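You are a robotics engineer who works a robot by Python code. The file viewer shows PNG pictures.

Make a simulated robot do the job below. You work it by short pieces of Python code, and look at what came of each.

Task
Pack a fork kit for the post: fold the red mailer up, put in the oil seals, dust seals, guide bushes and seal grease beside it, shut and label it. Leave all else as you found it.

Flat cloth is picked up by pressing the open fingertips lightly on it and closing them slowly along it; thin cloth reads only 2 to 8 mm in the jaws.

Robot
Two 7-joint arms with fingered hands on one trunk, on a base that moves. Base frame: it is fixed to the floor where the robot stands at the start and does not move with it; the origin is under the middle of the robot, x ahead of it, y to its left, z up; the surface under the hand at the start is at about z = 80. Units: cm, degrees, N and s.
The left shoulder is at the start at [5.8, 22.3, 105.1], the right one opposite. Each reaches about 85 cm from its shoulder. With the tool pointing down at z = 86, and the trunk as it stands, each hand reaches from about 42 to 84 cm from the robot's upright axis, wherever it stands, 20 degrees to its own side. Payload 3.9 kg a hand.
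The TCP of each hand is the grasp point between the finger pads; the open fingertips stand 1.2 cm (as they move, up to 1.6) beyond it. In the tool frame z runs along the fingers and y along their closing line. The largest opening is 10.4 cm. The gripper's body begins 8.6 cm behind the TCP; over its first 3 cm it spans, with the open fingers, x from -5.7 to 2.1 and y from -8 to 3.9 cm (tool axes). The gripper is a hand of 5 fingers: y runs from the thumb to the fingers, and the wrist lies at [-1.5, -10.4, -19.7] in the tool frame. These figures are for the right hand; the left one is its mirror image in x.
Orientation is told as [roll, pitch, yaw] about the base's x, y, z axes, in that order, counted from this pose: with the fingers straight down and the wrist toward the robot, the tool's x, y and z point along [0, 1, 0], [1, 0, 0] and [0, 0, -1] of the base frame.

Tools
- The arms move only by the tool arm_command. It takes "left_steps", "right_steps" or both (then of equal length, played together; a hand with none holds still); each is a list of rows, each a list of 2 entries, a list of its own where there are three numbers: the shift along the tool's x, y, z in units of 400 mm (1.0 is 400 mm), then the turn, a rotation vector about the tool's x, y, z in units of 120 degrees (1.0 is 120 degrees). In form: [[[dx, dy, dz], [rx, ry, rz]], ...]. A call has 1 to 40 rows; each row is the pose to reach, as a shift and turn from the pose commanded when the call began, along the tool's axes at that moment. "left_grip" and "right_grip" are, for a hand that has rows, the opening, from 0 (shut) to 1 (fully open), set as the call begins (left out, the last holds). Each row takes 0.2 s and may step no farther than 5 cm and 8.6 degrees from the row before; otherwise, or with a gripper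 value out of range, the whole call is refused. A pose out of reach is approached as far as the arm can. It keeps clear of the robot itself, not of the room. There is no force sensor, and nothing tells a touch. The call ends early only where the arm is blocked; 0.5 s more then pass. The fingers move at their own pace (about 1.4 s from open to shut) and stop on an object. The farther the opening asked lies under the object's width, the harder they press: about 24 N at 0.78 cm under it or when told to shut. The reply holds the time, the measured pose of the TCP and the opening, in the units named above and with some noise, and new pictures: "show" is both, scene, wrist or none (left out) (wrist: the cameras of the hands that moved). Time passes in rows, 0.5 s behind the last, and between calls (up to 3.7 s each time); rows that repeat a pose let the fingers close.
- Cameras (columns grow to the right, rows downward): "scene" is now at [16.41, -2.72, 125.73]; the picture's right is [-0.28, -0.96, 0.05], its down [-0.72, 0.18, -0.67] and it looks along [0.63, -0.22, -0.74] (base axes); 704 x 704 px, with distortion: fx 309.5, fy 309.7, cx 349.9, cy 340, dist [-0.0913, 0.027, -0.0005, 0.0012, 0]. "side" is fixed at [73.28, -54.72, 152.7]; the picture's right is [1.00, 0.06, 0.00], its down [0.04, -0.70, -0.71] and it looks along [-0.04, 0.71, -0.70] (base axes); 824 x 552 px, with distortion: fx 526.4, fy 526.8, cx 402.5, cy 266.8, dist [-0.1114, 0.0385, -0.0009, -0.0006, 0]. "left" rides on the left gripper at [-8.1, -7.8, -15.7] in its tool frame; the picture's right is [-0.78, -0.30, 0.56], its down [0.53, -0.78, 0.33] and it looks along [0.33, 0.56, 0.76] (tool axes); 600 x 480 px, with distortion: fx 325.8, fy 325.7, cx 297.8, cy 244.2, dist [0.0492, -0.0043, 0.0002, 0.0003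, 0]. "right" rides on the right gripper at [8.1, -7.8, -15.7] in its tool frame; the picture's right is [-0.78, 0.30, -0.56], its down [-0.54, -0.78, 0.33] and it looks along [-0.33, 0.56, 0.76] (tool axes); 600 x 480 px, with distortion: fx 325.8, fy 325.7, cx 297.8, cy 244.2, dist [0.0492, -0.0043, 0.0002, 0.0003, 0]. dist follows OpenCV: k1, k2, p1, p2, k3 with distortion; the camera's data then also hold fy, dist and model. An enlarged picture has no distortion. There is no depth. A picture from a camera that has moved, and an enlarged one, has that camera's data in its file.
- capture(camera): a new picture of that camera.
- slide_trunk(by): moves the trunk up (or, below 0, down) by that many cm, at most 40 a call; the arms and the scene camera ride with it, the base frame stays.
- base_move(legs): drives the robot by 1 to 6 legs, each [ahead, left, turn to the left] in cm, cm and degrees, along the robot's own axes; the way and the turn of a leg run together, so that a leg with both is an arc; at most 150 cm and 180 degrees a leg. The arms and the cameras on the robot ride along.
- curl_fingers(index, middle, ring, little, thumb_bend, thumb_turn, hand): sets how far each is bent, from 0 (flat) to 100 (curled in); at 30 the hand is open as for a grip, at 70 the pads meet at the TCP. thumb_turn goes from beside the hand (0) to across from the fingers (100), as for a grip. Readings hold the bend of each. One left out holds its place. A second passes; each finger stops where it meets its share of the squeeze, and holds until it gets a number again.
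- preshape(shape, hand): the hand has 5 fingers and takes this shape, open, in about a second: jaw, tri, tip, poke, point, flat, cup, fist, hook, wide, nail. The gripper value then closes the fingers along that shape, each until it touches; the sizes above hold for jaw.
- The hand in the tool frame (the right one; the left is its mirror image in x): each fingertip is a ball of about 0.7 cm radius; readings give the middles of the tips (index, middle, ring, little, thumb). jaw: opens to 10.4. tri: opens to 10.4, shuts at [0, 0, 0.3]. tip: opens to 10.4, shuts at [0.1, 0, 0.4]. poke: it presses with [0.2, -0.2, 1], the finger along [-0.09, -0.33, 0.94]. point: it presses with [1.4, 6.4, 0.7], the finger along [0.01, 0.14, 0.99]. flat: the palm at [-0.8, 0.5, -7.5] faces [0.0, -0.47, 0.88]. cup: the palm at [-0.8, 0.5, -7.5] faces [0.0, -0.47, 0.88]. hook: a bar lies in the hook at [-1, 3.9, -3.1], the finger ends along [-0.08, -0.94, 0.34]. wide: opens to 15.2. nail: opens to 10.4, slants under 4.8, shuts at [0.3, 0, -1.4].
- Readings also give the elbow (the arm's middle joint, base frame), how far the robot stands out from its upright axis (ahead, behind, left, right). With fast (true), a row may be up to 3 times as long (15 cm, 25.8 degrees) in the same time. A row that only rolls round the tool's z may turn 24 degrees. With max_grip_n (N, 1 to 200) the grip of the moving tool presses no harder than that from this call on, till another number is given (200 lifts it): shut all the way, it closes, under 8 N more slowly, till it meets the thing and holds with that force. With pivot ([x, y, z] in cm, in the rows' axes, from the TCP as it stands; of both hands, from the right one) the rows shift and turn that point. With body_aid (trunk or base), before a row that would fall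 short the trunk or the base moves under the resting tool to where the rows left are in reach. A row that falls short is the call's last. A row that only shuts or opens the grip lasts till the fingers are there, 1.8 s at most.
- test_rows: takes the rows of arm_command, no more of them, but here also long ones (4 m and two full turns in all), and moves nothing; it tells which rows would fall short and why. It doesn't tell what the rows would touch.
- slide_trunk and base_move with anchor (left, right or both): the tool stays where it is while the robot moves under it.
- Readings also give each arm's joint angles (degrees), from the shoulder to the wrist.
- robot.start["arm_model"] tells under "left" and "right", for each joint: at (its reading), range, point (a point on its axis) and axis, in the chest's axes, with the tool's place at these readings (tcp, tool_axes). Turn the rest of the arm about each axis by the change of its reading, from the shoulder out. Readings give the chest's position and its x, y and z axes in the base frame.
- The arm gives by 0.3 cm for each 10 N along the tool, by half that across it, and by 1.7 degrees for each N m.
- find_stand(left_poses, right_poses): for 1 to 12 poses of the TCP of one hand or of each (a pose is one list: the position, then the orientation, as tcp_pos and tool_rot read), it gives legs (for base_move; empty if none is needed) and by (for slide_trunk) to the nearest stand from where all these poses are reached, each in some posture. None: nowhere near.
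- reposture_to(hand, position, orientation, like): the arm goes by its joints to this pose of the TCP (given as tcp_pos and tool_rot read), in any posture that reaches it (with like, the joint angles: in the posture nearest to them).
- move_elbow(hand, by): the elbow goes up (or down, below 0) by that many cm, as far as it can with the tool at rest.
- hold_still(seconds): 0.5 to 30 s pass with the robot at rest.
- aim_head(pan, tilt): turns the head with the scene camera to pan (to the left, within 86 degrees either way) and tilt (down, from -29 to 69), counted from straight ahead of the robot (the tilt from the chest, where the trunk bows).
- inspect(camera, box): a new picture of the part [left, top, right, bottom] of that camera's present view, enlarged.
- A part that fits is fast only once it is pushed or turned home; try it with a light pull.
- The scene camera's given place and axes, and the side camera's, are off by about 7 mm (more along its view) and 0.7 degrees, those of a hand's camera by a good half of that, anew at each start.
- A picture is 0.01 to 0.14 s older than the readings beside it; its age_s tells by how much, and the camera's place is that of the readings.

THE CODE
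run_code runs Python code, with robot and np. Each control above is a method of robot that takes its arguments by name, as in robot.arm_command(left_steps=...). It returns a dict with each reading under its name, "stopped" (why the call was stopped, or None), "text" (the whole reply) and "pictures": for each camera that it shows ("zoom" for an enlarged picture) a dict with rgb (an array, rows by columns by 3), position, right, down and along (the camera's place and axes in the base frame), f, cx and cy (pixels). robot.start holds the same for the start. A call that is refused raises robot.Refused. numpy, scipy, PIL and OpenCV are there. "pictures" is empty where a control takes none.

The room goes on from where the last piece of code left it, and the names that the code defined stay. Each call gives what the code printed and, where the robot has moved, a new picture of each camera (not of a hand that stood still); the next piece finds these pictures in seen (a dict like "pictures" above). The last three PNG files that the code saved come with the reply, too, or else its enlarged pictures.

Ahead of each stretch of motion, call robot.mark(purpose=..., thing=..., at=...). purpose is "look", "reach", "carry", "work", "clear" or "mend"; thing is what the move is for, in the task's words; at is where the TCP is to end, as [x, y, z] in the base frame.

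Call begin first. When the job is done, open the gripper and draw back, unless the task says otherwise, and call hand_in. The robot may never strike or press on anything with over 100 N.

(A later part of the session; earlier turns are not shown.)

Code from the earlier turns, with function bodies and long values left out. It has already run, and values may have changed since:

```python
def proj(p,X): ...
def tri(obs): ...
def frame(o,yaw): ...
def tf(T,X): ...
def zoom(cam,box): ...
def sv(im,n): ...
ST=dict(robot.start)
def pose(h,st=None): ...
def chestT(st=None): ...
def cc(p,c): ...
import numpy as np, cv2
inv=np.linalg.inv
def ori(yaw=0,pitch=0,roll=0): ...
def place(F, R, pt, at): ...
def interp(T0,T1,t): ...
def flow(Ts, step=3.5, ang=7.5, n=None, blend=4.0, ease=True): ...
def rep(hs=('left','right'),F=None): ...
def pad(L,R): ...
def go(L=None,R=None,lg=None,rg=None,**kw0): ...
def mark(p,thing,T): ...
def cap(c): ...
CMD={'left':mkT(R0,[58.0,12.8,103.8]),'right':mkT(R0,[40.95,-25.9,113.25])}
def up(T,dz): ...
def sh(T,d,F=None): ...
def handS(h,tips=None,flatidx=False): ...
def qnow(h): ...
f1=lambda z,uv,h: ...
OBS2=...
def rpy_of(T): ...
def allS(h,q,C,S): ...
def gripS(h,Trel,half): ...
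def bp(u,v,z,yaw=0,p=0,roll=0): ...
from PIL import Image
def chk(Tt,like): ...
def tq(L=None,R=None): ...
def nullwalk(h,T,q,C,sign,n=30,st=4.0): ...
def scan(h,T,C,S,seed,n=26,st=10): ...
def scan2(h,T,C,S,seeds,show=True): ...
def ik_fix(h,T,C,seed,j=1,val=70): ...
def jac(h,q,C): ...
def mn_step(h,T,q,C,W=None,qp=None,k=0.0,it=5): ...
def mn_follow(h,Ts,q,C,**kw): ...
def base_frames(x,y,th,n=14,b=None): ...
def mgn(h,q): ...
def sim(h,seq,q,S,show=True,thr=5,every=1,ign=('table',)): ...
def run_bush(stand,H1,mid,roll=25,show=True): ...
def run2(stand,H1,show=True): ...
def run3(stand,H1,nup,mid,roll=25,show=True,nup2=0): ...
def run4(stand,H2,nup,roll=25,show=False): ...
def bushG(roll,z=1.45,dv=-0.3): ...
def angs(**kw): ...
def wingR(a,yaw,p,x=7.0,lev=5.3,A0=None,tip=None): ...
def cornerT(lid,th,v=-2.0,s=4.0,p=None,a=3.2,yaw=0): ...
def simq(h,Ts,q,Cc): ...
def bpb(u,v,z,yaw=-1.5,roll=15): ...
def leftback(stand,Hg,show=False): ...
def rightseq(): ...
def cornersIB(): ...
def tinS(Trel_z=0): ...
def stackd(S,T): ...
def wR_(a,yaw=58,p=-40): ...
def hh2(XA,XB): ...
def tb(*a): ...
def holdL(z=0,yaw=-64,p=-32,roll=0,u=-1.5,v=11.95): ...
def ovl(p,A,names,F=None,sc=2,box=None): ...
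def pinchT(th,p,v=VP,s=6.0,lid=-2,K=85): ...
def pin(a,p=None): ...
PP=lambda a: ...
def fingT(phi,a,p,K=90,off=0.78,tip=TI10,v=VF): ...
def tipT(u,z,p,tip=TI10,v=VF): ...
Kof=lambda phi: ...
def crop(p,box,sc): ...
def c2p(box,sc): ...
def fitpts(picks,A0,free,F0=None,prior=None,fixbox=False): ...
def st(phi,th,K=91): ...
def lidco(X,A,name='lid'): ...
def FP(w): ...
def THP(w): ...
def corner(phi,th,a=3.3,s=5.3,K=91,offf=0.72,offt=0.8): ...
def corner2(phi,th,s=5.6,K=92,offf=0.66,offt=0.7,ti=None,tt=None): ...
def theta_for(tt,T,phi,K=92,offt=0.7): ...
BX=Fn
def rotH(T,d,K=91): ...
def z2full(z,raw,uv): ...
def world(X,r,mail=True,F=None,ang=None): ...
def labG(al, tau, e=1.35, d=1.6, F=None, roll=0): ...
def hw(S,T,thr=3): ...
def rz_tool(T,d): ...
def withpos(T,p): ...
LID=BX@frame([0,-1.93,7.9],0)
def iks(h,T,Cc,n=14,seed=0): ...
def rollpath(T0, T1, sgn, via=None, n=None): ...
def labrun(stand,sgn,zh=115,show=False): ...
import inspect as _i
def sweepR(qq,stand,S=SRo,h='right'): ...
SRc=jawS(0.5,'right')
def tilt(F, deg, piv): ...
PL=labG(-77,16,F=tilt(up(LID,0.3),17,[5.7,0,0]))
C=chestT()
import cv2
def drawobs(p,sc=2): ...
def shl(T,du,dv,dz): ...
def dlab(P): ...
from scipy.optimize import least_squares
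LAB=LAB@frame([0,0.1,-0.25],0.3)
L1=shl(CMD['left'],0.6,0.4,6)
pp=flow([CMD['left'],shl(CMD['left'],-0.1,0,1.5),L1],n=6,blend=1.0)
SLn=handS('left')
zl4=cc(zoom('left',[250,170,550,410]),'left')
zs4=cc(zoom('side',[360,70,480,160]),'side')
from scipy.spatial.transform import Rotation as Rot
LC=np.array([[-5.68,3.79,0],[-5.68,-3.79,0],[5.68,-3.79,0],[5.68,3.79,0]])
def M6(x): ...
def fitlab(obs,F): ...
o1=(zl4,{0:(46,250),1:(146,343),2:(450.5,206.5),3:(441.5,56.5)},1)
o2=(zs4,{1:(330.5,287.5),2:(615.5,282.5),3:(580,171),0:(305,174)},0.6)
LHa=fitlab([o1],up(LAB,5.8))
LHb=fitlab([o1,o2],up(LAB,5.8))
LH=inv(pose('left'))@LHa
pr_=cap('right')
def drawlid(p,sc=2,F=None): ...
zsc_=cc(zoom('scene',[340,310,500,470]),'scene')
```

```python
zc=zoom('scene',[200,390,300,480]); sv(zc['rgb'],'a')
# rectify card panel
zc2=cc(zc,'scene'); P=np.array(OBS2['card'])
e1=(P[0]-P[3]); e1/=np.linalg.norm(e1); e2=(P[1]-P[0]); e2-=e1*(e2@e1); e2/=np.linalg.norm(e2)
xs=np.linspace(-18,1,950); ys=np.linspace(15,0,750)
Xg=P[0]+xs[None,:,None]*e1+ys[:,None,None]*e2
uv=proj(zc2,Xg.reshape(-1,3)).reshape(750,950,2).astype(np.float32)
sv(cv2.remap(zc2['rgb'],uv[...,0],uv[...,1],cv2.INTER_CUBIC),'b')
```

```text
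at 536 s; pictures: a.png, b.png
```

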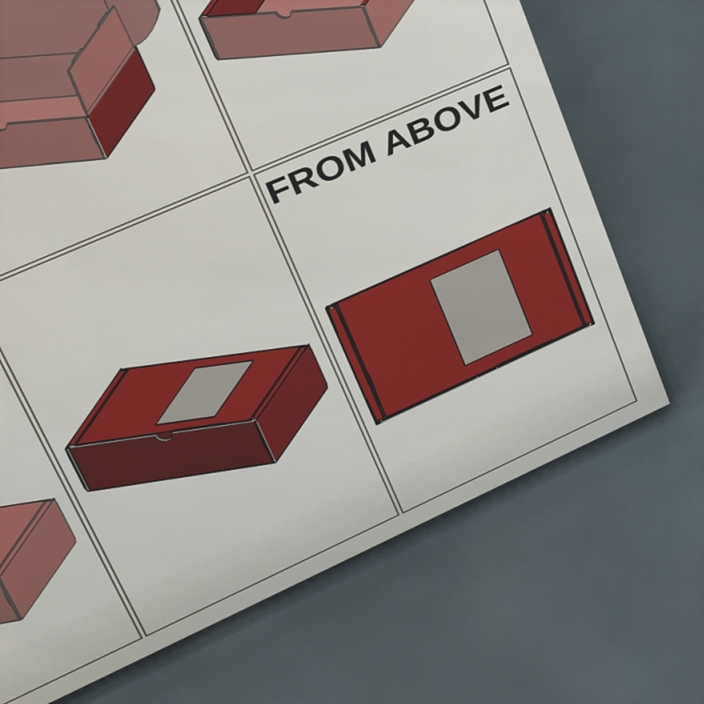

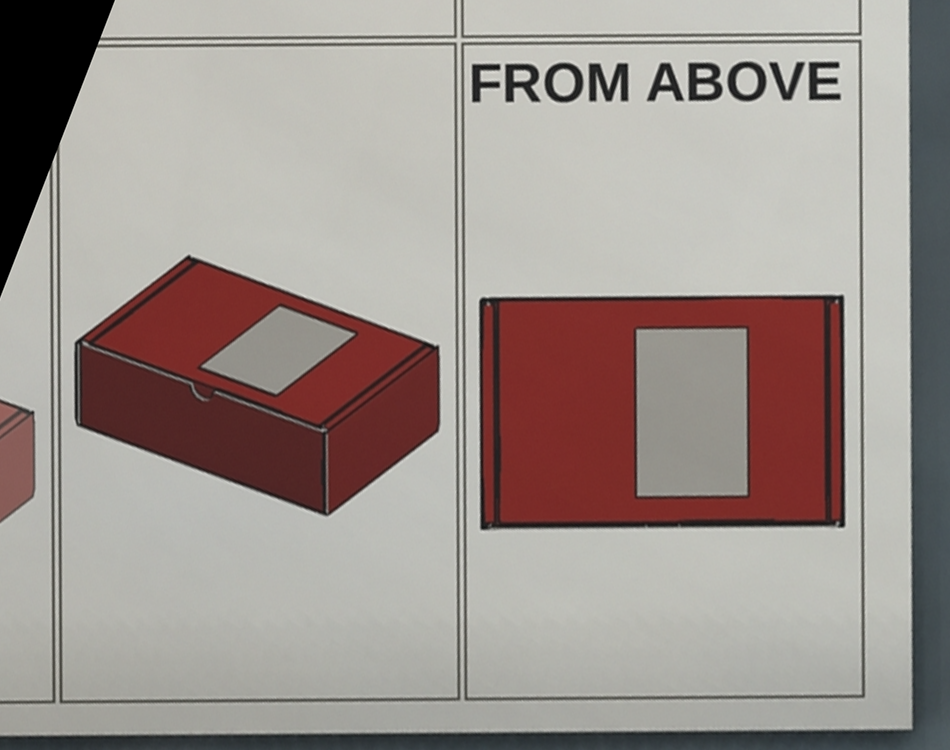

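```python
for a,b in [((97,276),(137,73)),((434,116),(282,271)),((622,299),(147,386))]:
    o=tri([(zsc_,a),(pr_,b)]); print(tf(inv(BX),o[0][None])[0].round(2),np.round(o[1],2), tf(inv(BX),np.array([f1(zsc_,a,87.9)]))[0].round(2))
print(tf(inv(BX),np.array([f1(zsc_,(262,497),87.9)]))[0].round(2))
o=tri([(zsc_,(453,395)),(pr_,(124/3,(650+100)/3))]); print('notch',tf(inv(BX),o[0][None])[0].round(2),o[1])
SLn=handS('left')
LID=BX@frame([-0.15,-1.93,7.8],0)
def labpose(pitch,roll,dz=0.0,F=None):
    F=LID if F is None else F
    piv=np.array([5.68,-3.79,0]); M=np.eye(4); M[:3,:3]=(Rot.from_euler('y',pitch,degrees=True)*Rot.from_euler('x',roll,degrees=True)).as_matrix(); M[:3,3]=piv-M[:3,:3]@piv+[0,0,dz]
    return F@M
TL=pose('left'); qL=qnow('left')
for pitch,roll in [(0,22),(0,25),(18,0),(20,0),(10,12),(3,20)]:
    PL=labpose(pitch,roll)@inv(LH)
    lows={k:(tf(inv(BX),tf(PL,v[:,:3]))[:,2]-v[:,3]).min().round(1) for k,v in SLn.items()}
    keys=[TL,shl(TL,1.2,0,10),shl(TL,1,-3,21),withpos(interp(TL,PL,0.6),[58,20,114]),shl(PL,0,3,10),up(PL,3),PL]
    oL=sim('left',[(T,C) for T in flow(keys)],qL,SLn,show=False)
    XL=allS('left',oL[0],C,SLn)[0]
    print(pitch,roll,tf(inv(BX),PL[None,:3,3])[0].round(1),min(lows.values()),oL[0].round(),round(oL[1]),oL[2])
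    for yaw in (25,45):
        pin=np.array([0.5,-4.4,8.3]) if pitch<11 else np.array([4.2,-1.9,8.3])
        PIN=place(BX,ori(yaw,0,0),np.array([0.3,0,1.]),pin)
        o2=sim('right',[(T,C) for T in flow([pose('right'),up(PIN,4),PIN])],qnow('right'),SRc,show=False)
        print('     R',yaw,o2[0].round(),round(o2[1]),'hh',np.round(hh2(XL,allS('right',o2[0],C,SRc)[0]),1))
```

```text
[ 7.57 12.    8.05] [0.06 0.06] [ 7.75 11.91  7.87]
[  7.53 -12.2    7.96] [0.11 0.11] [  7.72 -12.35   7.87]
[ -8.09 -12.01   8.05] [0.19 0.19] [ -7.84 -12.13   7.87]
[-7.5  11.82  7.87]
notch [-7.97  0.03  8.06] [0.09634819949810076, 0.09634819949811832]
0 22 [-4.8 -0.4 10.1] 7.4 [  73.  -15. -105.   68. -122.   59.   38.] 8 {'card': 3.5, 'mailer': -0.7}
     R 25 [ 43.  51. -53.  85.  80. -52. -29.] 51 hh 3.6
     R 45 [ 47.  46. -51.  75.  92. -64. -58.] 48 hh 4.5
0 25 [-4.8 -0.6 10.3] 7.9 [  74.  -17. -105.   65. -118.   61.   36.] 6 {'card': 3.5, 'mailer': -0.2}
     R 25 [ 43.  51. -53.  85.  80. -52. -29.] 51 hh 2.6
     R 45 [ 47.  46. -51.  75.  92. -64. -58.] 48 hh 4.4
18 0 [-4.2  0.  11.1] 7.7 [  66.   -1. -100.   78. -127.   35.   45.] 22 {'card': 3.5, 'mailer': -0.4}
     R 25 [ 47.  44. -55.  81.  76. -53. -26.] 51 hh 5.2
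     R 45 [ 50.  40. -53.  70.  89. -64. -55.] 48 hh 5.8
20 0 [-4.1  0.  11.4] 8.1 [  67.   -0. -100.   77. -123.   34.   43.] 23 {'card': 3.5, 'mailer': 0.1}
     R 25 [ 47.  44. -55.  81.  76. -53. -26.] 51 hh 5.0
     R 45 [ 50.  40. -53.  70.  89. -64. -55.] 48 hh 5.6
10 12 [-4.4 -0.1 10.9] 7.9 [  71.   -7. -102.   74. -121.   48.   40.] 16 {'card': 3.5, 'mailer': -0.2}
     R 25 [ 43.  51. -53.  85.  80. -52. -29.] 51 hh 3.9
     R 45 [ 47.  46. -51.  75.  92. -64. -58.] 48 hh 4.3
3 20 [-4.6 -0.4 10.4] 7.7 [  73.  -13. -104.   69. -120.   56.   38.] 10 {'card': 3.5, 'mailer': -0.4}
     R 25 [ 43.  51. -53.  85.  80. -52. -29.] 51 hh 3.9
     R 45 [ 47.  46. -51.  75.  92. -64. -58.] 48 hh 4.4
at 536 s; pictures: none, as the robot has not moved
```

```python
LID=BX@frame([-0.1,-1.95,7.88],0)
def labpose(pitch,roll,dz=0.0,F=None):
    F=LID if F is None else F
    piv=np.array([5.68,0,0]); M=np.eye(4); M[:3,:3]=(Rot.from_euler('y',pitch,degrees=True)*Rot.from_euler('x',roll,degrees=True)).as_matrix(); M[:3,3]=piv-M[:3,:3]@piv+[0,0,dz]
    return F@M
PL=labpose(21,0)@inv(LH)
TL=CMD['left']
keys=[TL,shl(TL,1.2,0,10),shl(TL,1.2,-3,20.5),withpos(interp(TL,PL,0.55),[58,20,114]),shl(PL,0,4,11),up(PL,2.5)]
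pc=flow(keys,step=3.6,ang=6,blend=6)
q=qnow('left'); XR=allS('right',qnow('right'),C,SRc)[0]
for T in pc:
    o=sim('left',[(T,C)],q,SLn,show=False,thr=8); q=o[0]
    XL=allS('left',q,C,SLn); Lp=tf(T@LH,LC)
    print(T[:3,3].round(0),q.round(),round(o[1]),o[2],'hh',np.round(hh2(XL[0],XR),0),'elb',XL[2][3].round(0))
print(len(pc),tq(pc))
```

```text
[67. 63. 96.] [ 64.  72. -85.  59. -46.  61. -88.] 54 {'card': 4.2, 'strutL': 5.1, 'disp': 5.5, 'bench': 7.5} hh 34.0 elb [ 31.  73. 122.]
[67. 63. 99.] [ 68.  74. -85.  61. -49.  64. -84.] 51 {'card': 3.5, 'strutL': 6.2} hh 34.0 elb [ 31.  73. 123.]
[ 68.  63. 102.] [ 73.  75. -84.  62. -52.  68. -80.] 47 {'card': 3.6, 'strutL': 7.2} hh 34.0 elb [ 30.  73. 124.]
[ 68.  62. 106.] [ 77.  76. -83.  65. -55.  71. -75.] 44 {'card': 3.6} hh 34.0 elb [ 30.  73. 125.]
[ 68.  61. 109.] [ 81.  76. -82.  67. -57.  74. -71.] 41 {'card': 4.7} hh 34.0 elb [ 30.  74. 126.]
[ 68.  59. 112.] [ 84.  76. -81.  70. -59.  76. -65.] 39 {'card': 6.2} hh 34.0 elb [ 30.  74. 126.]
[ 68.  56. 114.] [ 86.  77. -81.  77. -61.  75. -58.] 40 {'card': 6.5} hh 34.0 elb [ 30.  74. 127.]
[ 67.  53. 114.] [ 86.  77. -81.  83. -62.  72. -52.] 43 {'card': 6.0} hh 34.0 elb [ 30.  74. 127.]
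[ 66.  50. 114.] [ 86.  77. -82.  89. -63.  69. -46.] 46 {'card': 5.5} hh 34.0 elb [ 30.  74. 127.]
[ 65.  46. 114.] [ 87.  76. -82.  95. -65.  67. -39.] 48 {'card': 5.1} hh 34.0 elb [ 30.  73. 127.]
[ 64.  43. 114.] [ 87.  74. -82.  99. -67.  65. -33.] 45 {'card': 4.4} hh 34.0 elb [ 31.  73. 127.]
[ 63.  39. 114.] [ 87.  72. -83. 103. -69.  62. -26.] 41 {'card': 4.2} hh 34.0 elb [ 32.  72. 127.]
[ 62.  36. 114.] [ 88.  70. -83. 106. -72.  60. -20.] 38 {'card': 4.5} hh 34.0 elb [ 33.  72. 127.]
[ 61.  33. 114.] [ 88.  66. -84. 109. -74.  59. -13.] 35 {'card': 5.2} hh 34.0 elb [ 35.  70. 127.]
[ 60.  29. 114.] [ 89.  62. -85. 111. -77.  57.  -6.] 33 {'card': 6.2} hh 34.0 elb [ 37.  69. 127.]
[ 60.  26. 114.] [ 90.  58. -86. 112. -81.  56.   1.] 32 {'card': 7.0} hh 34.0 elb [ 38.  67. 127.]
[ 59.  23. 114.] [ 90.  54. -86. 113. -84.  54.   8.] 31 {'card': 7.9} hh 34.0 elb [ 40.  65. 127.]
[ 58.  19. 113.] [ 90.  49. -88. 114. -88.  53.  14.] 30 {} hh 34.0 elb [ 42.  63. 127.]
[ 57.  16. 112.] [ 89.  44. -89. 114. -92.  51.  20.] 30 {} hh 31.0 elb [ 43.  61. 127.]
[ 55.  13. 111.] [ 88.  39. -90. 113. -96.  49.  26.] 31 {} hh 28.0 elb [ 45.  59. 126.]
[ 54.  10. 109.] [  87.   34.  -91.  112. -101.   48.   32.] 32 {} hh 25.0 elb [ 46.  56. 125.]
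[ 53.   7. 108.] [  85.   29.  -92.  110. -105.   47.   37.] 34 {} hh 22.0 elb [ 46.  53. 125.]
[ 52.   4. 107.] [  84.   24.  -93.  107. -109.   46.   41.] 37 {} hh 20.0 elb [ 47.  50. 123.]
[ 51.   1. 105.] [  82.   19.  -94.  104. -112.   45.   45.] 40 {} hh 17.0 elb [ 47.  47. 122.]
[ 50.  -2. 104.] [  80.   14.  -94.  100. -115.   45.   48.] 37 {} hh 15.0 elb [ 47.  44. 121.]
[ 49.  -5. 102.] [  77.    9.  -95.   96. -118.   43.   49.] 32 {} hh 13.0 elb [ 47.  42. 120.]
[49. -7. 99.] [  74.    5.  -97.   90. -119.   41.   48.] 28 {'mailer': 7.4} hh 12.0 elb [ 46.  40. 118.]
[49. -8. 96.] [  71.    2.  -98.   83. -120.   38.   45.] 25 {'mailer': 4.3} hh 11.0 elb [ 45.  38. 116.]
[50. -9. 94.] [  70.    0.  -99.   80. -120.   36.   44.] 23 {'mailer': 2.8} hh 11.0 elb [ 45.  37. 115.]
29 every row is in reach
at 536 s; pictures: scene, side
```

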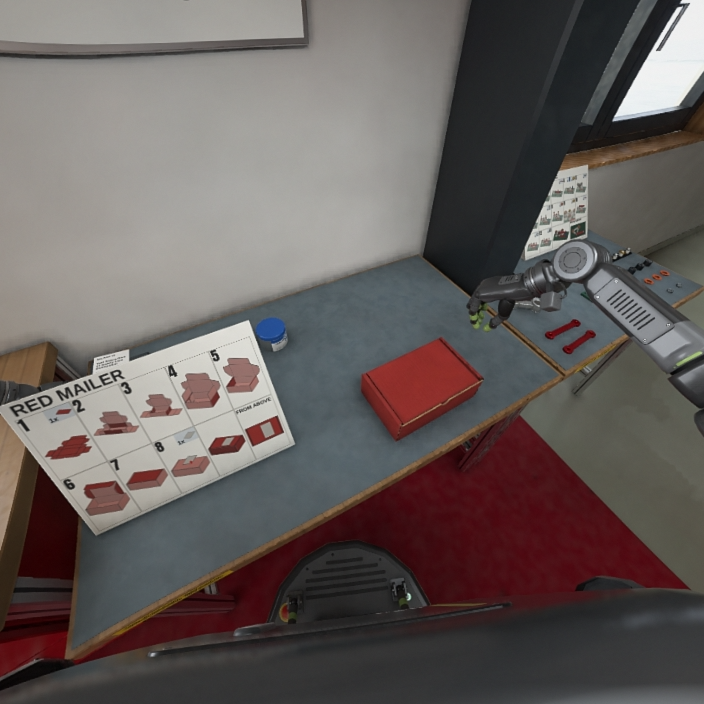

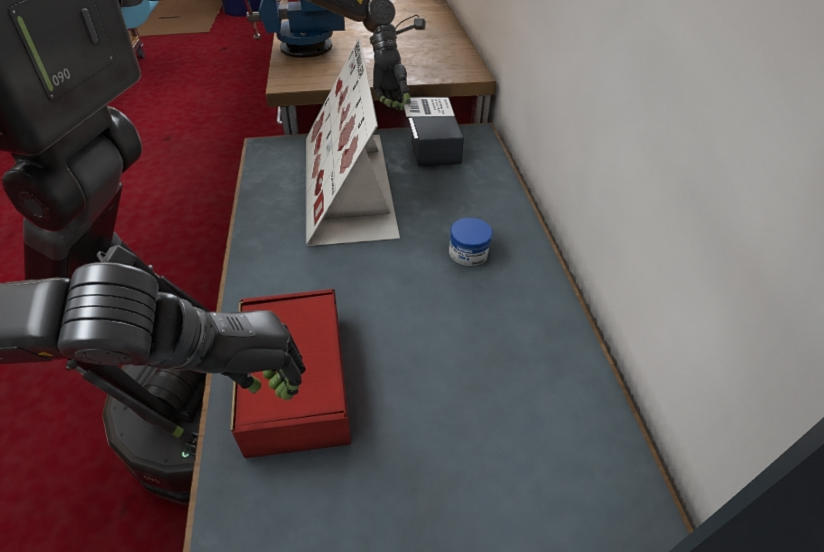

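```python
mark('carry','label',PL)
r=go(pc)
rep(['left','right'],BX); print(ST['chest position'],ST['left_elbow']); C=chestT()
zl5=cc(zoom('left',[250,170,550,410]),'left'); sv(zl5['rgb'],'a')
zr5=cc(zoom('right',[0,60,350,340]),'right'); sv(zr5['rgb'],'b')
Lp=tf(pose('left')@LH,LC); print(proj(zl5,Lp).round(1),proj(zr5,Lp).round(1))
```

```text
left tcp [49.54 -8.74 94.28] box [-3.95 -0.03 14.25] rpy [ 55.1   67.4  156.38] dev [ 0.03 -0.02  0.07] 0.3 deg open 0.0 jaw
   q [69.0, 1.1, -98.4, 81.0, -121.2, 36.4, 44.0] tips(box) [[-3.58, -0.2, 13.32], [-5.07, -0.57, 14.02], [-6.64, -0.63, 15.06], [-8.21, 0.3, 15.5], [-3.74, -0.37, 14.63]]
right tcp [ 54.93 -20.79  99.92] box [ -1.55 -13.01  19.89] rpy [ 0.   -0.2  24.38] dev [ 0.01 -0.22 -0.17] 0.2 deg open 0.64 jaw
   q [52.0, 58.4, -47.0, 82.5, 91.0, -65.2, -36.3] tips(box) [[-0.94, -11.99, 19.45], [-0.2, -13.54, 19.47], [0.56, -15.0, 19.76], [1.41, -16.36, 21.07], [-2.61, -13.47, 19.58]]
[7.09, 22.55, 127.47] [44.33, 37.37, 114.86]
[[ 42.6 251.6]
 [142.1 344.2]
 [444.2 208.1]
 [434.4  60.4]] [[124.5 177.1]
 [255.1 346.5]
 [408.8 267.1]
 [323.9 152.3]]
at 543 s; pictures: scene, left, side, a.png, b.png
```

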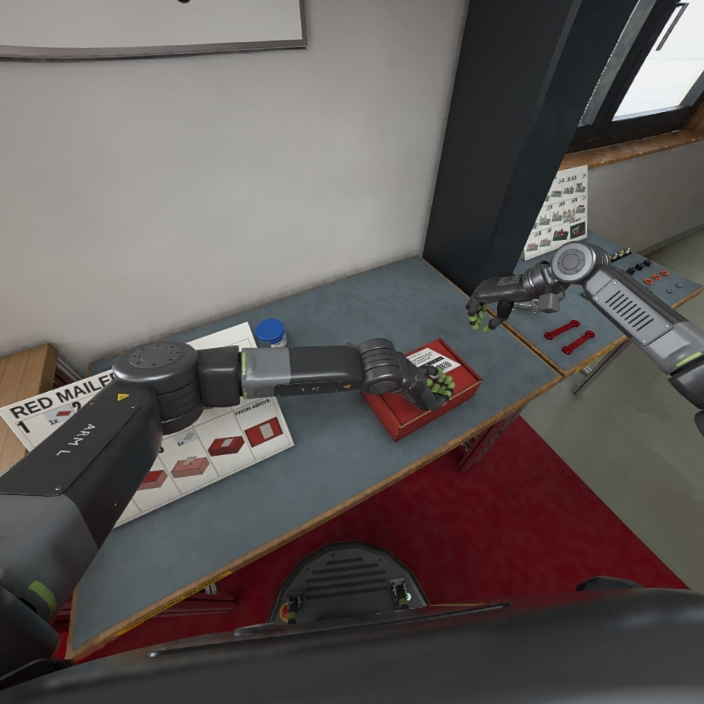

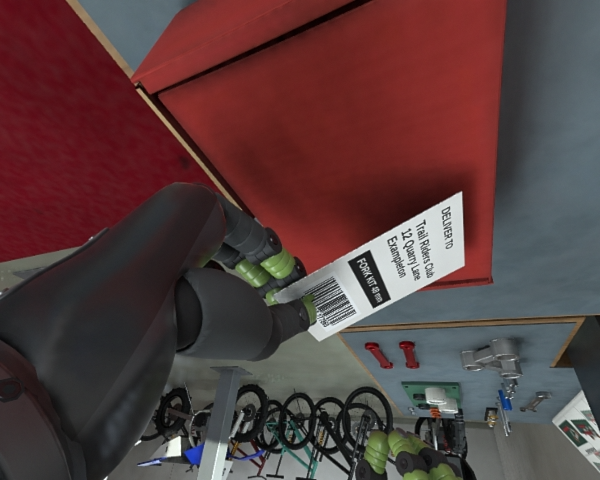

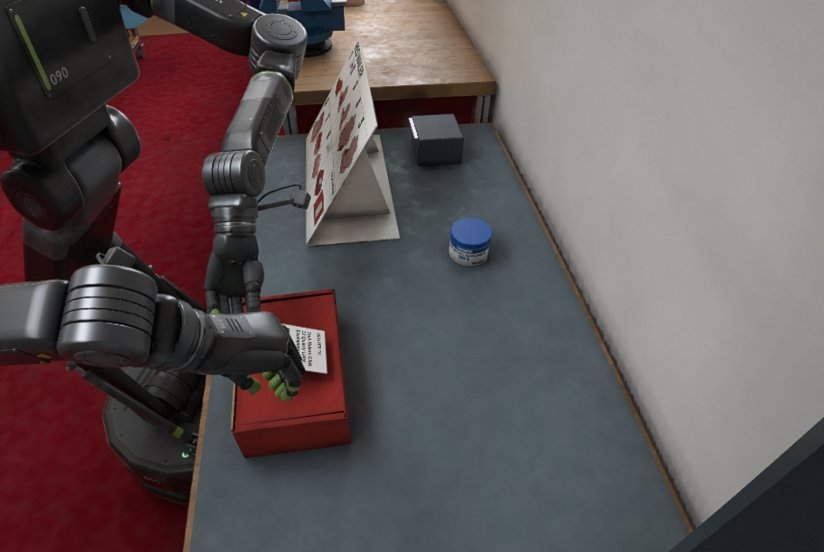

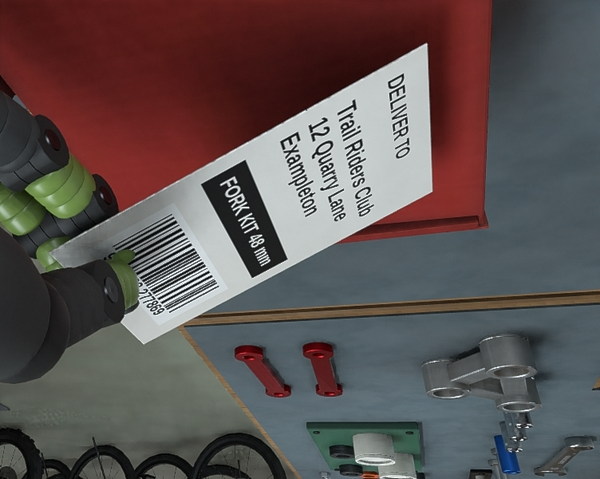

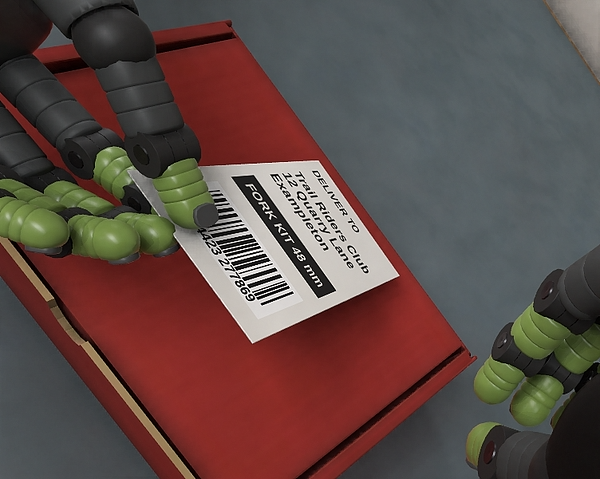

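```python
o1=(zl5,{0:(48,253),1:(144,344),2:(432,192.5),3:(427,42.5)},1)
o2=(zr5,{0:(127,168),1:(252.5,343.5),2:(398.5,275.5),3:(320,160)},1)
Fp=pose('left')@LH
A=fitlab([o1],Fp); Bq=fitlab([o2],Fp); Cq=fitlab([o1,o2],Fp)
for M in (A,Bq,Cq):
    print(tf(inv(BX),tf(M,LC)).round(2).tolist(), Rot.from_matrix((inv(BX)@M)[:3,:3]).as_euler('xyz',degrees=True).round(1))
# box corners seen by left cam
pl5=cap('left')
for uv in [(492,283),(131,80)]: print(uv, tf(inv(BX),np.array([f1(pl5,uv,88.0)]))[0].round(2))
for uv in [(229,20),(475,357)]: print(uv, tf(inv(BX),np.array([f1(zr5,uv,88.0)]))[0].round(2))
```

```text
fit [ 0.13  0.05 -0.26  0.9   4.33 -0.99] 1.0
fit [-0.05  0.03 -0.21  1.86  4.35 -1.08] 0.8
fit [ 0.1   0.07 -0.28  1.25  4.18 -1.05] 2.1
[[-4.72, 1.96, 14.65], [-4.88, -5.61, 14.58], [5.41, -5.78, 9.76], [5.57, 1.79, 9.83]] [ 0.6 25.1 -0.9]
[[-4.83, 1.95, 14.82], [-5.05, -5.63, 14.64], [5.23, -5.81, 9.81], [5.45, 1.77, 9.99]] [ 1.5 25.1 -1. ]
[[-4.74, 1.99, 14.65], [-4.93, -5.59, 14.54], [5.37, -5.77, 9.75], [5.55, 1.81, 9.86]] [ 0.9 25.  -1. ]
(492, 283) [  7.46 -12.15   7.97]
(131, 80) [-7.86 12.14  7.97]
(229, 20) [ 7.61 12.14  7.97]
(475, 357) [  7.43 -12.15   7.97]
at 543 s; pictures: none, as the robot has not moved
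```

```python
LH=inv(pose('left'))@Cq
LID=BX@frame([-0.15,-1.95,7.88],0)
PL=labpose(23,0,dz=-0.05)@inv(LH)
devL=pose('left')[:3,3]-CMD['left'][:3,3]; print(devL)
print('PL',tf(inv(BX),PL[None,:3,3]).round(2),{k:(tf(inv(BX),tf(PL,v[:,:3]))[:,2]-v[:,3]).min().round(1) for k,v in handS('left').items()})
tR=np.array(ST['right_fingertips']); print(tR)
PIN=place(BX,ori(30,-8,0),tR[4],np.array([3.95,-1.5,9.0]))
print(tf(inv(BX),tf(PIN,tR)).round(2))
CMD['right']=pose('right')
pl_=flow([CMD['left'],PL],n=5)
pr=flow([CMD['right'],sh(PIN,[0,-1.5,5],BX),up(PIN,1.2),PIN],n=10,blend=2.0)
qL=qnow('left'); qR=qnow('right'); SRn=handS('right'); SLn=handS('left')
for i,T in enumerate(pr):
    TLi=pl_[min(i,len(pl_)-1)]
    oL=sim('left',[(TLi,C)],qL,SLn,show=False); qL=oL[0]
    oR=sim('right',[(T,C)],qR,SRn,show=False); qR=oR[0]
    XR=allS('right',qR,C,SRn)[0]; P=tf(inv(TLi@LH),XR[:,:3]); d=np.linalg.norm(np.c_[np.maximum(np.abs(P[:,:2])-[5.68,3.79],0),P[:,2]],axis=1)-XR[:,3]
    print(tf(inv(BX),T[None,:3,3])[0].round(1),qR.round(),round(oL[1]),round(oR[1]),'hh',np.round(hh2(allS('left',qL,C,SLn)[0],XR),1),'lab',d.min().round(1))
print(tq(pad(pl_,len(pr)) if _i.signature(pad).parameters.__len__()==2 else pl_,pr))
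```

```text
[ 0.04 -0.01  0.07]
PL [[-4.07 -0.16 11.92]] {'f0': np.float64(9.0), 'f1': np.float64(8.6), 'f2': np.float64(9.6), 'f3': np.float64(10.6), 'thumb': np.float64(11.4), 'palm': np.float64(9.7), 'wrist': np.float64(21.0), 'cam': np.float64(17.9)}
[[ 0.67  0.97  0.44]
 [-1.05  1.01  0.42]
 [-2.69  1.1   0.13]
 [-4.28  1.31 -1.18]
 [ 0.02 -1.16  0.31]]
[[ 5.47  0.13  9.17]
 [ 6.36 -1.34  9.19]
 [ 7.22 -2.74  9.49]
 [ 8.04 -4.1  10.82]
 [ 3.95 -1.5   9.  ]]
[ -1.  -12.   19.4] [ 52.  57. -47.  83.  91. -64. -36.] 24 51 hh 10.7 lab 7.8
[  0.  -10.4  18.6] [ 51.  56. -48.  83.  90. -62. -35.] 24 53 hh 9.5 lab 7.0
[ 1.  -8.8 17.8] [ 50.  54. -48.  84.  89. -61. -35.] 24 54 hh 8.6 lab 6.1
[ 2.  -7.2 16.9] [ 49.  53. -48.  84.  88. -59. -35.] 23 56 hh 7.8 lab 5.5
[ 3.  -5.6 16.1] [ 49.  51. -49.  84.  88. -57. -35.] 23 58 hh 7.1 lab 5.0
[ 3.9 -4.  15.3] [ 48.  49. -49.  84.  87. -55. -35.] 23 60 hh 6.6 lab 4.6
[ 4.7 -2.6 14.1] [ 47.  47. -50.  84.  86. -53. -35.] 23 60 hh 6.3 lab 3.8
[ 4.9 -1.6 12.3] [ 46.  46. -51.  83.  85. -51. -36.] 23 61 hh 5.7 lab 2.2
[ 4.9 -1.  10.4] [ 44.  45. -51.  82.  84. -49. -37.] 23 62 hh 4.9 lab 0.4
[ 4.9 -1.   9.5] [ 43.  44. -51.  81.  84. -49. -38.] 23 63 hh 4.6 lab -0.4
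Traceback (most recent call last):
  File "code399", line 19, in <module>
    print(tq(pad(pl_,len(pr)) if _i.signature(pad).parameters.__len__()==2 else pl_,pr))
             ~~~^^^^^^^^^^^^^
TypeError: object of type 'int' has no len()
at 543 s; pictures: none, as the robot has not moved
```

```python
PIN=place(BX,ori(30,-5,0),tR[4],np.array([3.95,-1.5,9.05]))
pr=flow([CMD['right'],sh(PIN,[0,-1.5,4.5],BX),up(PIN,1.2),PIN],n=10,blend=2.0)
pr=pr[:-1]+[interp(pr[-2],pr[-1],0.6),pr[-1]]
mark('carry','label',PL)
r=go(pl_,pr)
rep(['left','right'],BX)
zl6=cc(zoom('left',[250,170,550,410]),'left'); sv(zl6['rgb'],'a')
zr6=cc(zoom('right',[100,170,400,410]),'right'); sv(zr6['rgb'],'b')
Lp=tf(pose('left')@LH,LC); print(proj(zl6,Lp).round(1),proj(zr6,Lp).round(1))
```

```text
left tcp [49.41 -8.94 91.99] box [-4.13 -0.19 11.96] rpy [ 55.3   69.4  157.88] dev [-0.05 -0.03  0.04] 0.1 deg open 0.0 jaw
   q [65.5, 0.3, -99.0, 79.3, -128.9, 35.4, 47.5] tips(box) [[-3.72, -0.37, 11.05], [-5.22, -0.76, 11.71], [-6.82, -0.85, 12.7], [-8.42, 0.06, 13.07], [-3.92, -0.52, 12.35]]
right tcp [58.54 -7.62 90.06] box [ 5.06 -1.06 10.03] rpy [-0.2  -5.1  29.88] dev [ 0.12 -0.1   0.57] 0.3 deg open 0.84 jaw
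   q [44.4, 43.4, -51.3, 81.2, 80.8, -51.5, -34.9] tips(box) [[5.6, 0.03, 9.68], [6.49, -1.45, 9.71], [7.36, -2.84, 10.01], [8.23, -4.17, 11.34], [4.25, -1.54, 9.7]]
[[ 47.7 253.1]
 [142.3 343.7]
 [430.7 191.6]
 [425.3  44.9]] [[ 33.8 390.9]
 [293.1 795.7]
 [457.6 403.1]
 [326.7 204.4]]
at 546 s; pictures: scene, right, left, side, a.png, b.png
```

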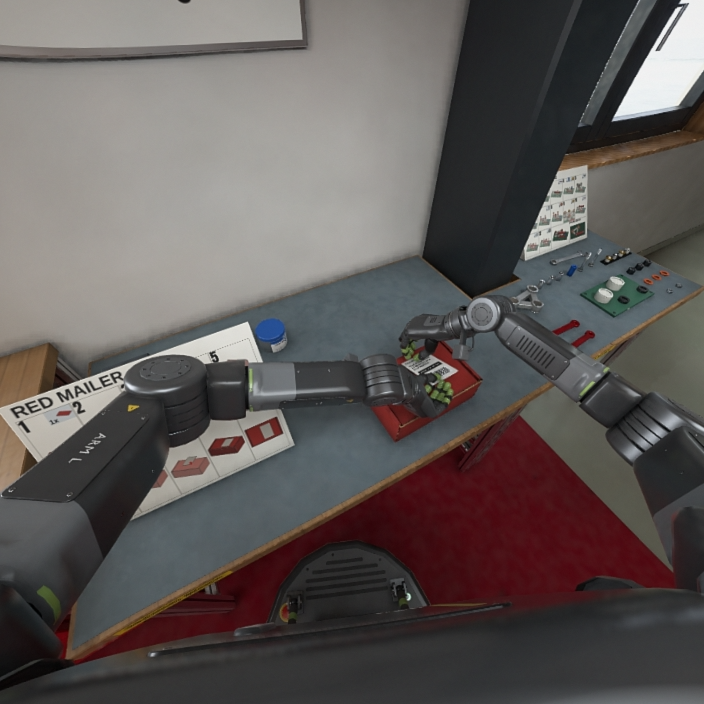

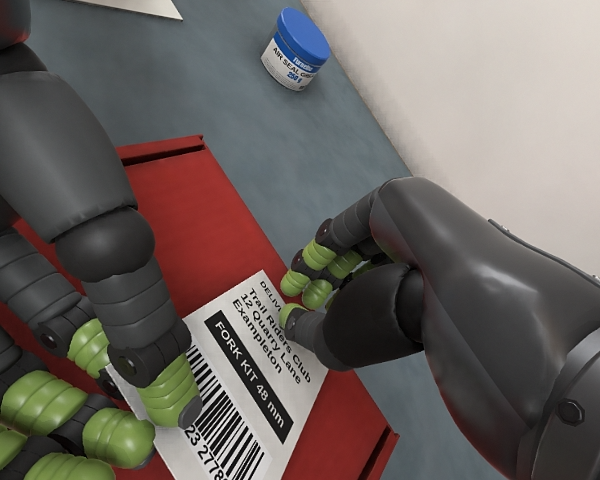

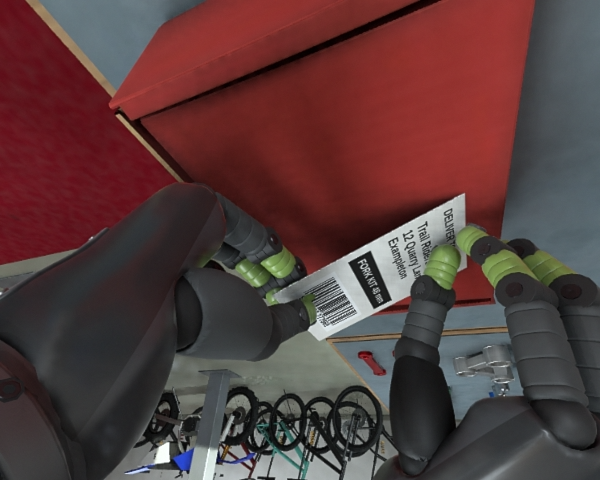

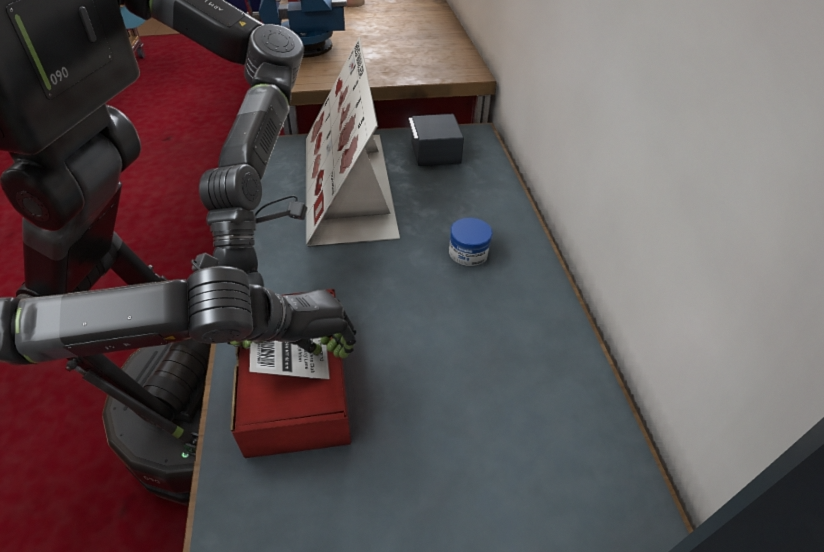

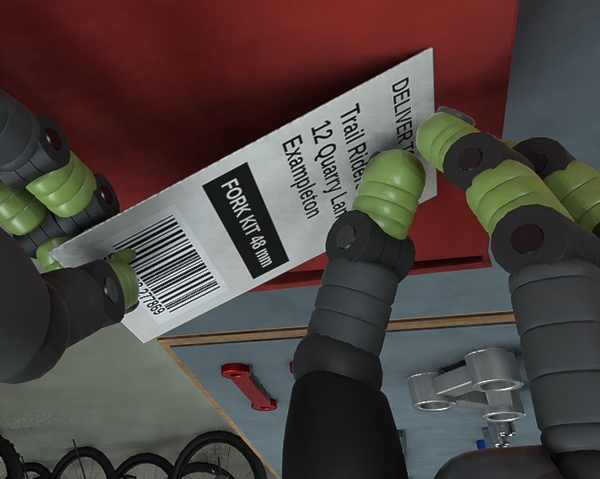

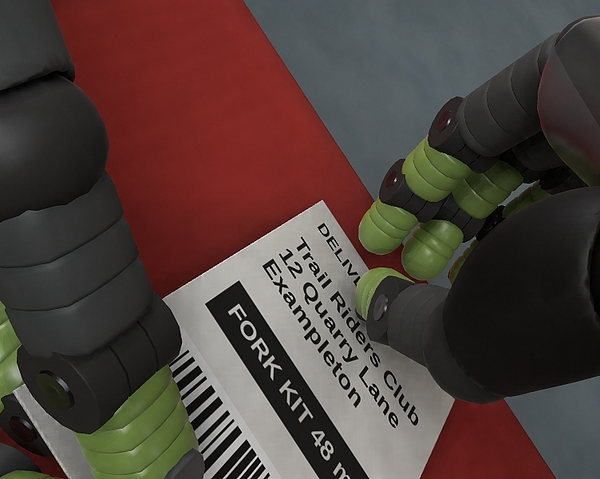

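```python
WR=tf(pose('right'),np.array(ST['right_fingertips'])); print(proj(zl6,WR).round(0)); print(proj(zr6,WR).round(0))
zs6=cc(zoom('side',[220,300,370,400]),'side'); sv(zs6['rgb'],'a')
zc6=cc(zoom('scene',[370,290,510,430]),'scene'); sv(zc6['rgb'],'b')
o1=(zl6,{0:(48,253),1:(144,343),3:(432.5,47)},1)
o2=(zr6,{2:(455,400),3:(322.5,200)},1)
Cq=fitlab([o1,o2],pose('left')@LH); print(tf(inv(BX),tf(Cq,LC)).round(2))
print(tf(inv(Cq),WR).round(2)); print(proj(zs6,WR).round(0),proj(zs6,tf(Cq,LC)).round(0))
XR=allS('right',qnow('right'),C,handS('right'))[0]; XL=allS('left',qnow('left'),C,handS('left'))[0]; print(hh2(XL,XR))
```

```text
[[448. 140.]
 [484. 164.]
 [520. 194.]
 [567. 253.]
 [397. 180.]]
[[393. 231.]
 [436. 256.]
 [482. 277.]
 [548. 287.]
 [396. 298.]]
fit [ 0.04  0.1   0.05  0.8  -0.03  0.12] 5.2
[[-4.9   1.89 12.39]
 [-4.94 -5.69 12.28]
 [ 5.51 -5.67  7.82]
 [ 5.55  1.91  7.93]]
[[ 5.04  1.93  1.66]
 [ 5.84  0.47  2.05]
 [ 6.53 -0.92  2.69]
 [ 6.8  -2.22  4.28]
 [ 3.79  0.36  1.18]]
[[579. 222.]
 [614. 260.]
 [649. 290.]
 [682. 296.]
 [532. 273.]] [[174. 156.]
 [162. 391.]
 [595. 433.]
 [579. 208.]]
5.200901954390795
at 546 s; pictures: a.png, b.png
```

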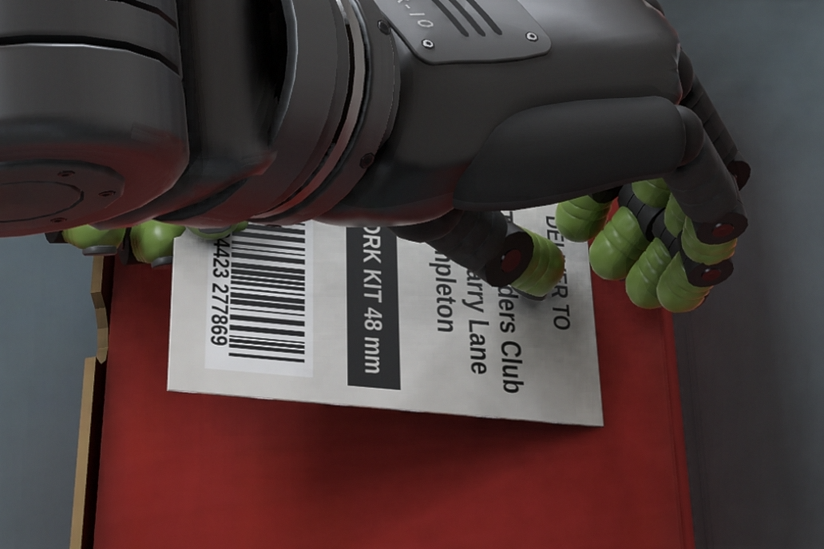

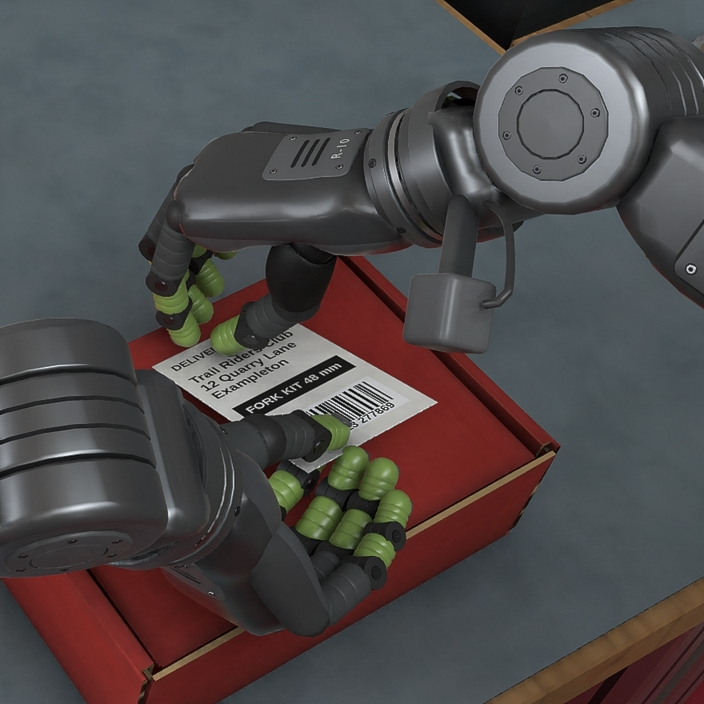

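```python
TL=CMD['left']; TRc=CMD['right']
W1=sh(TL,[-2.6,0.2,1.0],BX); W2=sh(TL,[-4.5,1.5,2.5],BX)
pl_=[TL,TL]+[interp(TL,W1,s) for s in (0.25,0.6,1.0)]+[interp(W1,W2,s) for s in (0.6,1.0)]
pr=[up(TRc,d) for d in (0,0,0,-0.05,-0.2,-0.4,-0.5)]
print(sim('left',[(T,C) for T in pl_],qnow('left'),handS('left'),show=False))
mark('clear','label',W2)
r=go(pl_,pr,lg=0.13)
rep(['left','right'],BX)
zr7=cc(zoom('right',[50,190,400,470]),'right'); sv(zr7['rgb'],'a')
zc7=cc(zoom('scene',[370,290,510,430]),'scene'); sv(zc7['rgb'],'b')
```

```text
(array([  65.01,    1.31,  -97.13,   90.56, -137.47,   43.93,   57.53]), 22.875035370649965, {'mailer': 0.5})
left tcp [44.72 -8.55 94.5 ] box [-8.59  1.29 14.47] rpy [ 55.3   69.5  157.88] dev [-0.02 -0.05  0.05] 0.1 deg open 1.46 jaw
   q [65.0, 1.3, -97.5, 90.5, -137.7, 43.5, 57.7] tips(box) [[-8.44, 1.3, 12.9], [-10.01, 0.82, 13.37], [-11.64, 0.82, 14.0], [-13.36, 1.72, 14.45], [-8.05, 0.83, 15.7]]
right tcp [58.34 -7.68 89.35] box [ 4.85 -1.07  9.32] rpy [-0.1  -5.   29.88] dev [-0.09 -0.11  0.36] 0.2 deg open 0.88 jaw
   q [43.9, 43.2, -51.4, 80.6, 81.0, -51.2, -35.5] tips(box) [[5.39, 0.01, 8.97], [6.28, -1.46, 8.99], [7.15, -2.85, 9.29], [8.02, -4.18, 10.62], [3.81, -1.66, 8.89]]
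at 548 s; pictures: scene, right, left, side, a.png, b.png
```

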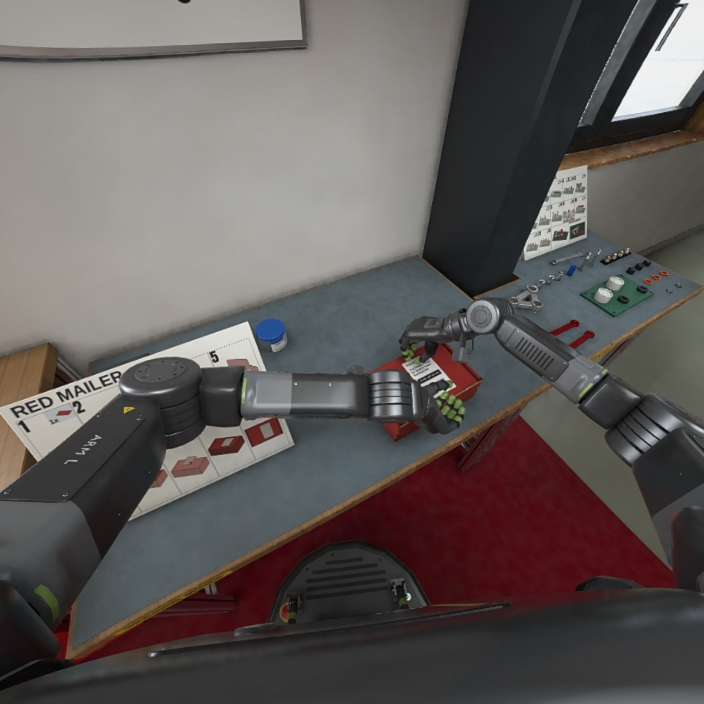

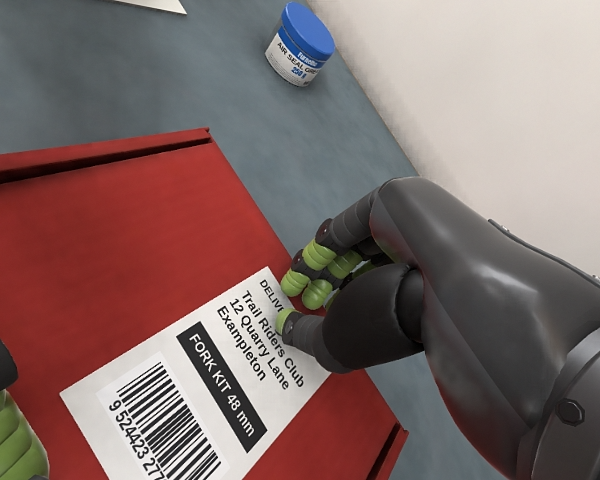

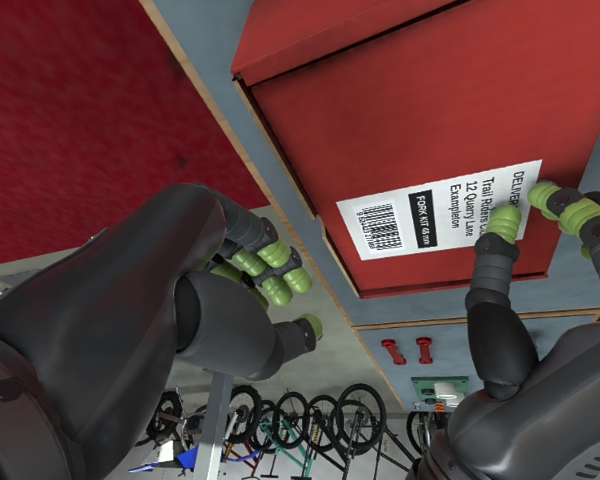

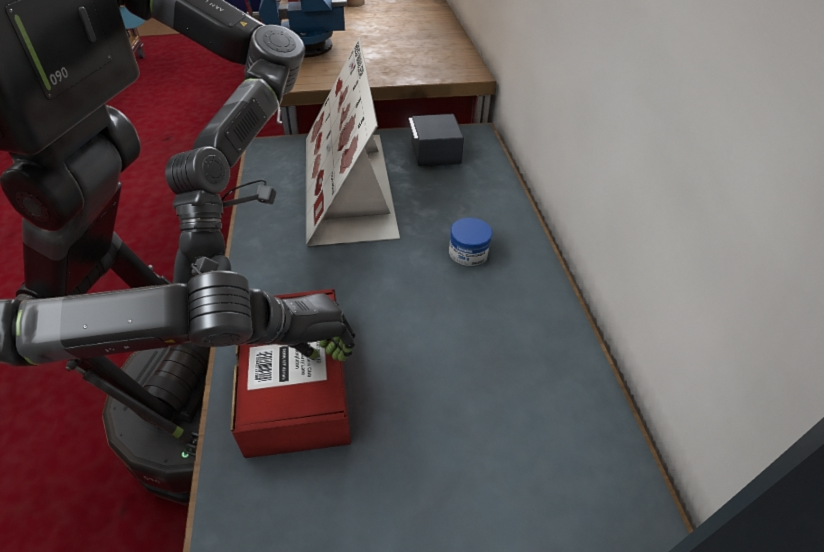

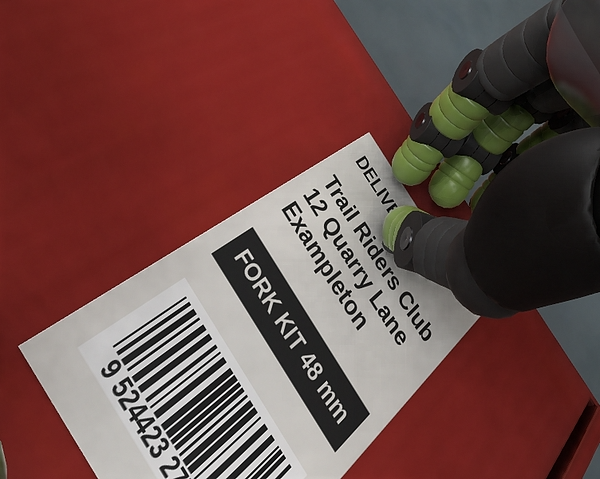

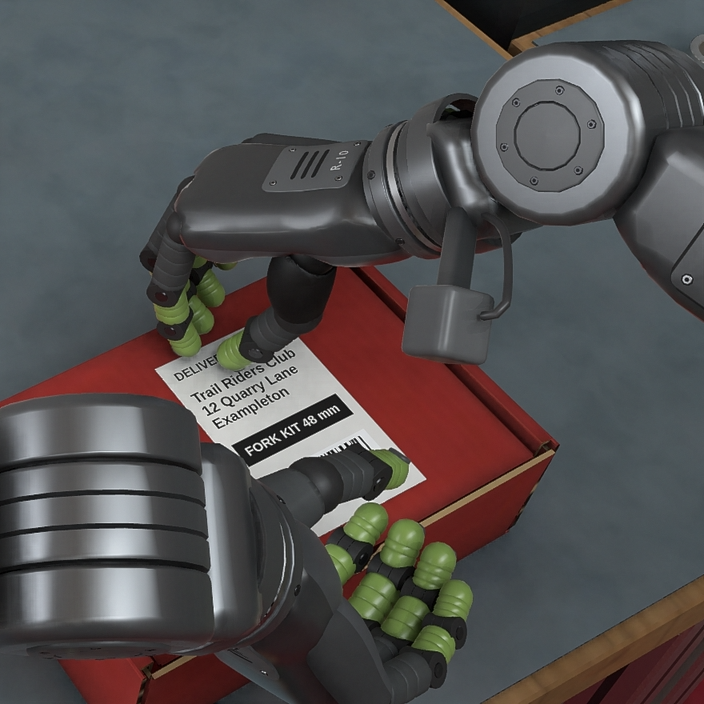

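```python
zl7=cc(zoom('left',[320,120,570,320]),'left'); sv(zl7['rgb'],'a')
zs7=cc(zoom('side',[220,300,370,400]),'side'); sv(zs7['rgb'],'b')
print(proj(zl7,tf(LID,LC)).round(0),proj(zs7,tf(LID,LC)).round(0),proj(zr7,tf(LID,LC)).round(0))
```

```text
[[ 54. 199.]
 [119. 338.]
 [497. 275.]
 [538.  85.]] [[172. 263.]
 [161. 494.]
 [596. 434.]
 [578. 211.]] [[ 42. 346.]
 [225. 635.]
 [489. 307.]
 [374. 133.]]
at 548 s; pictures: a.png, b.png
```

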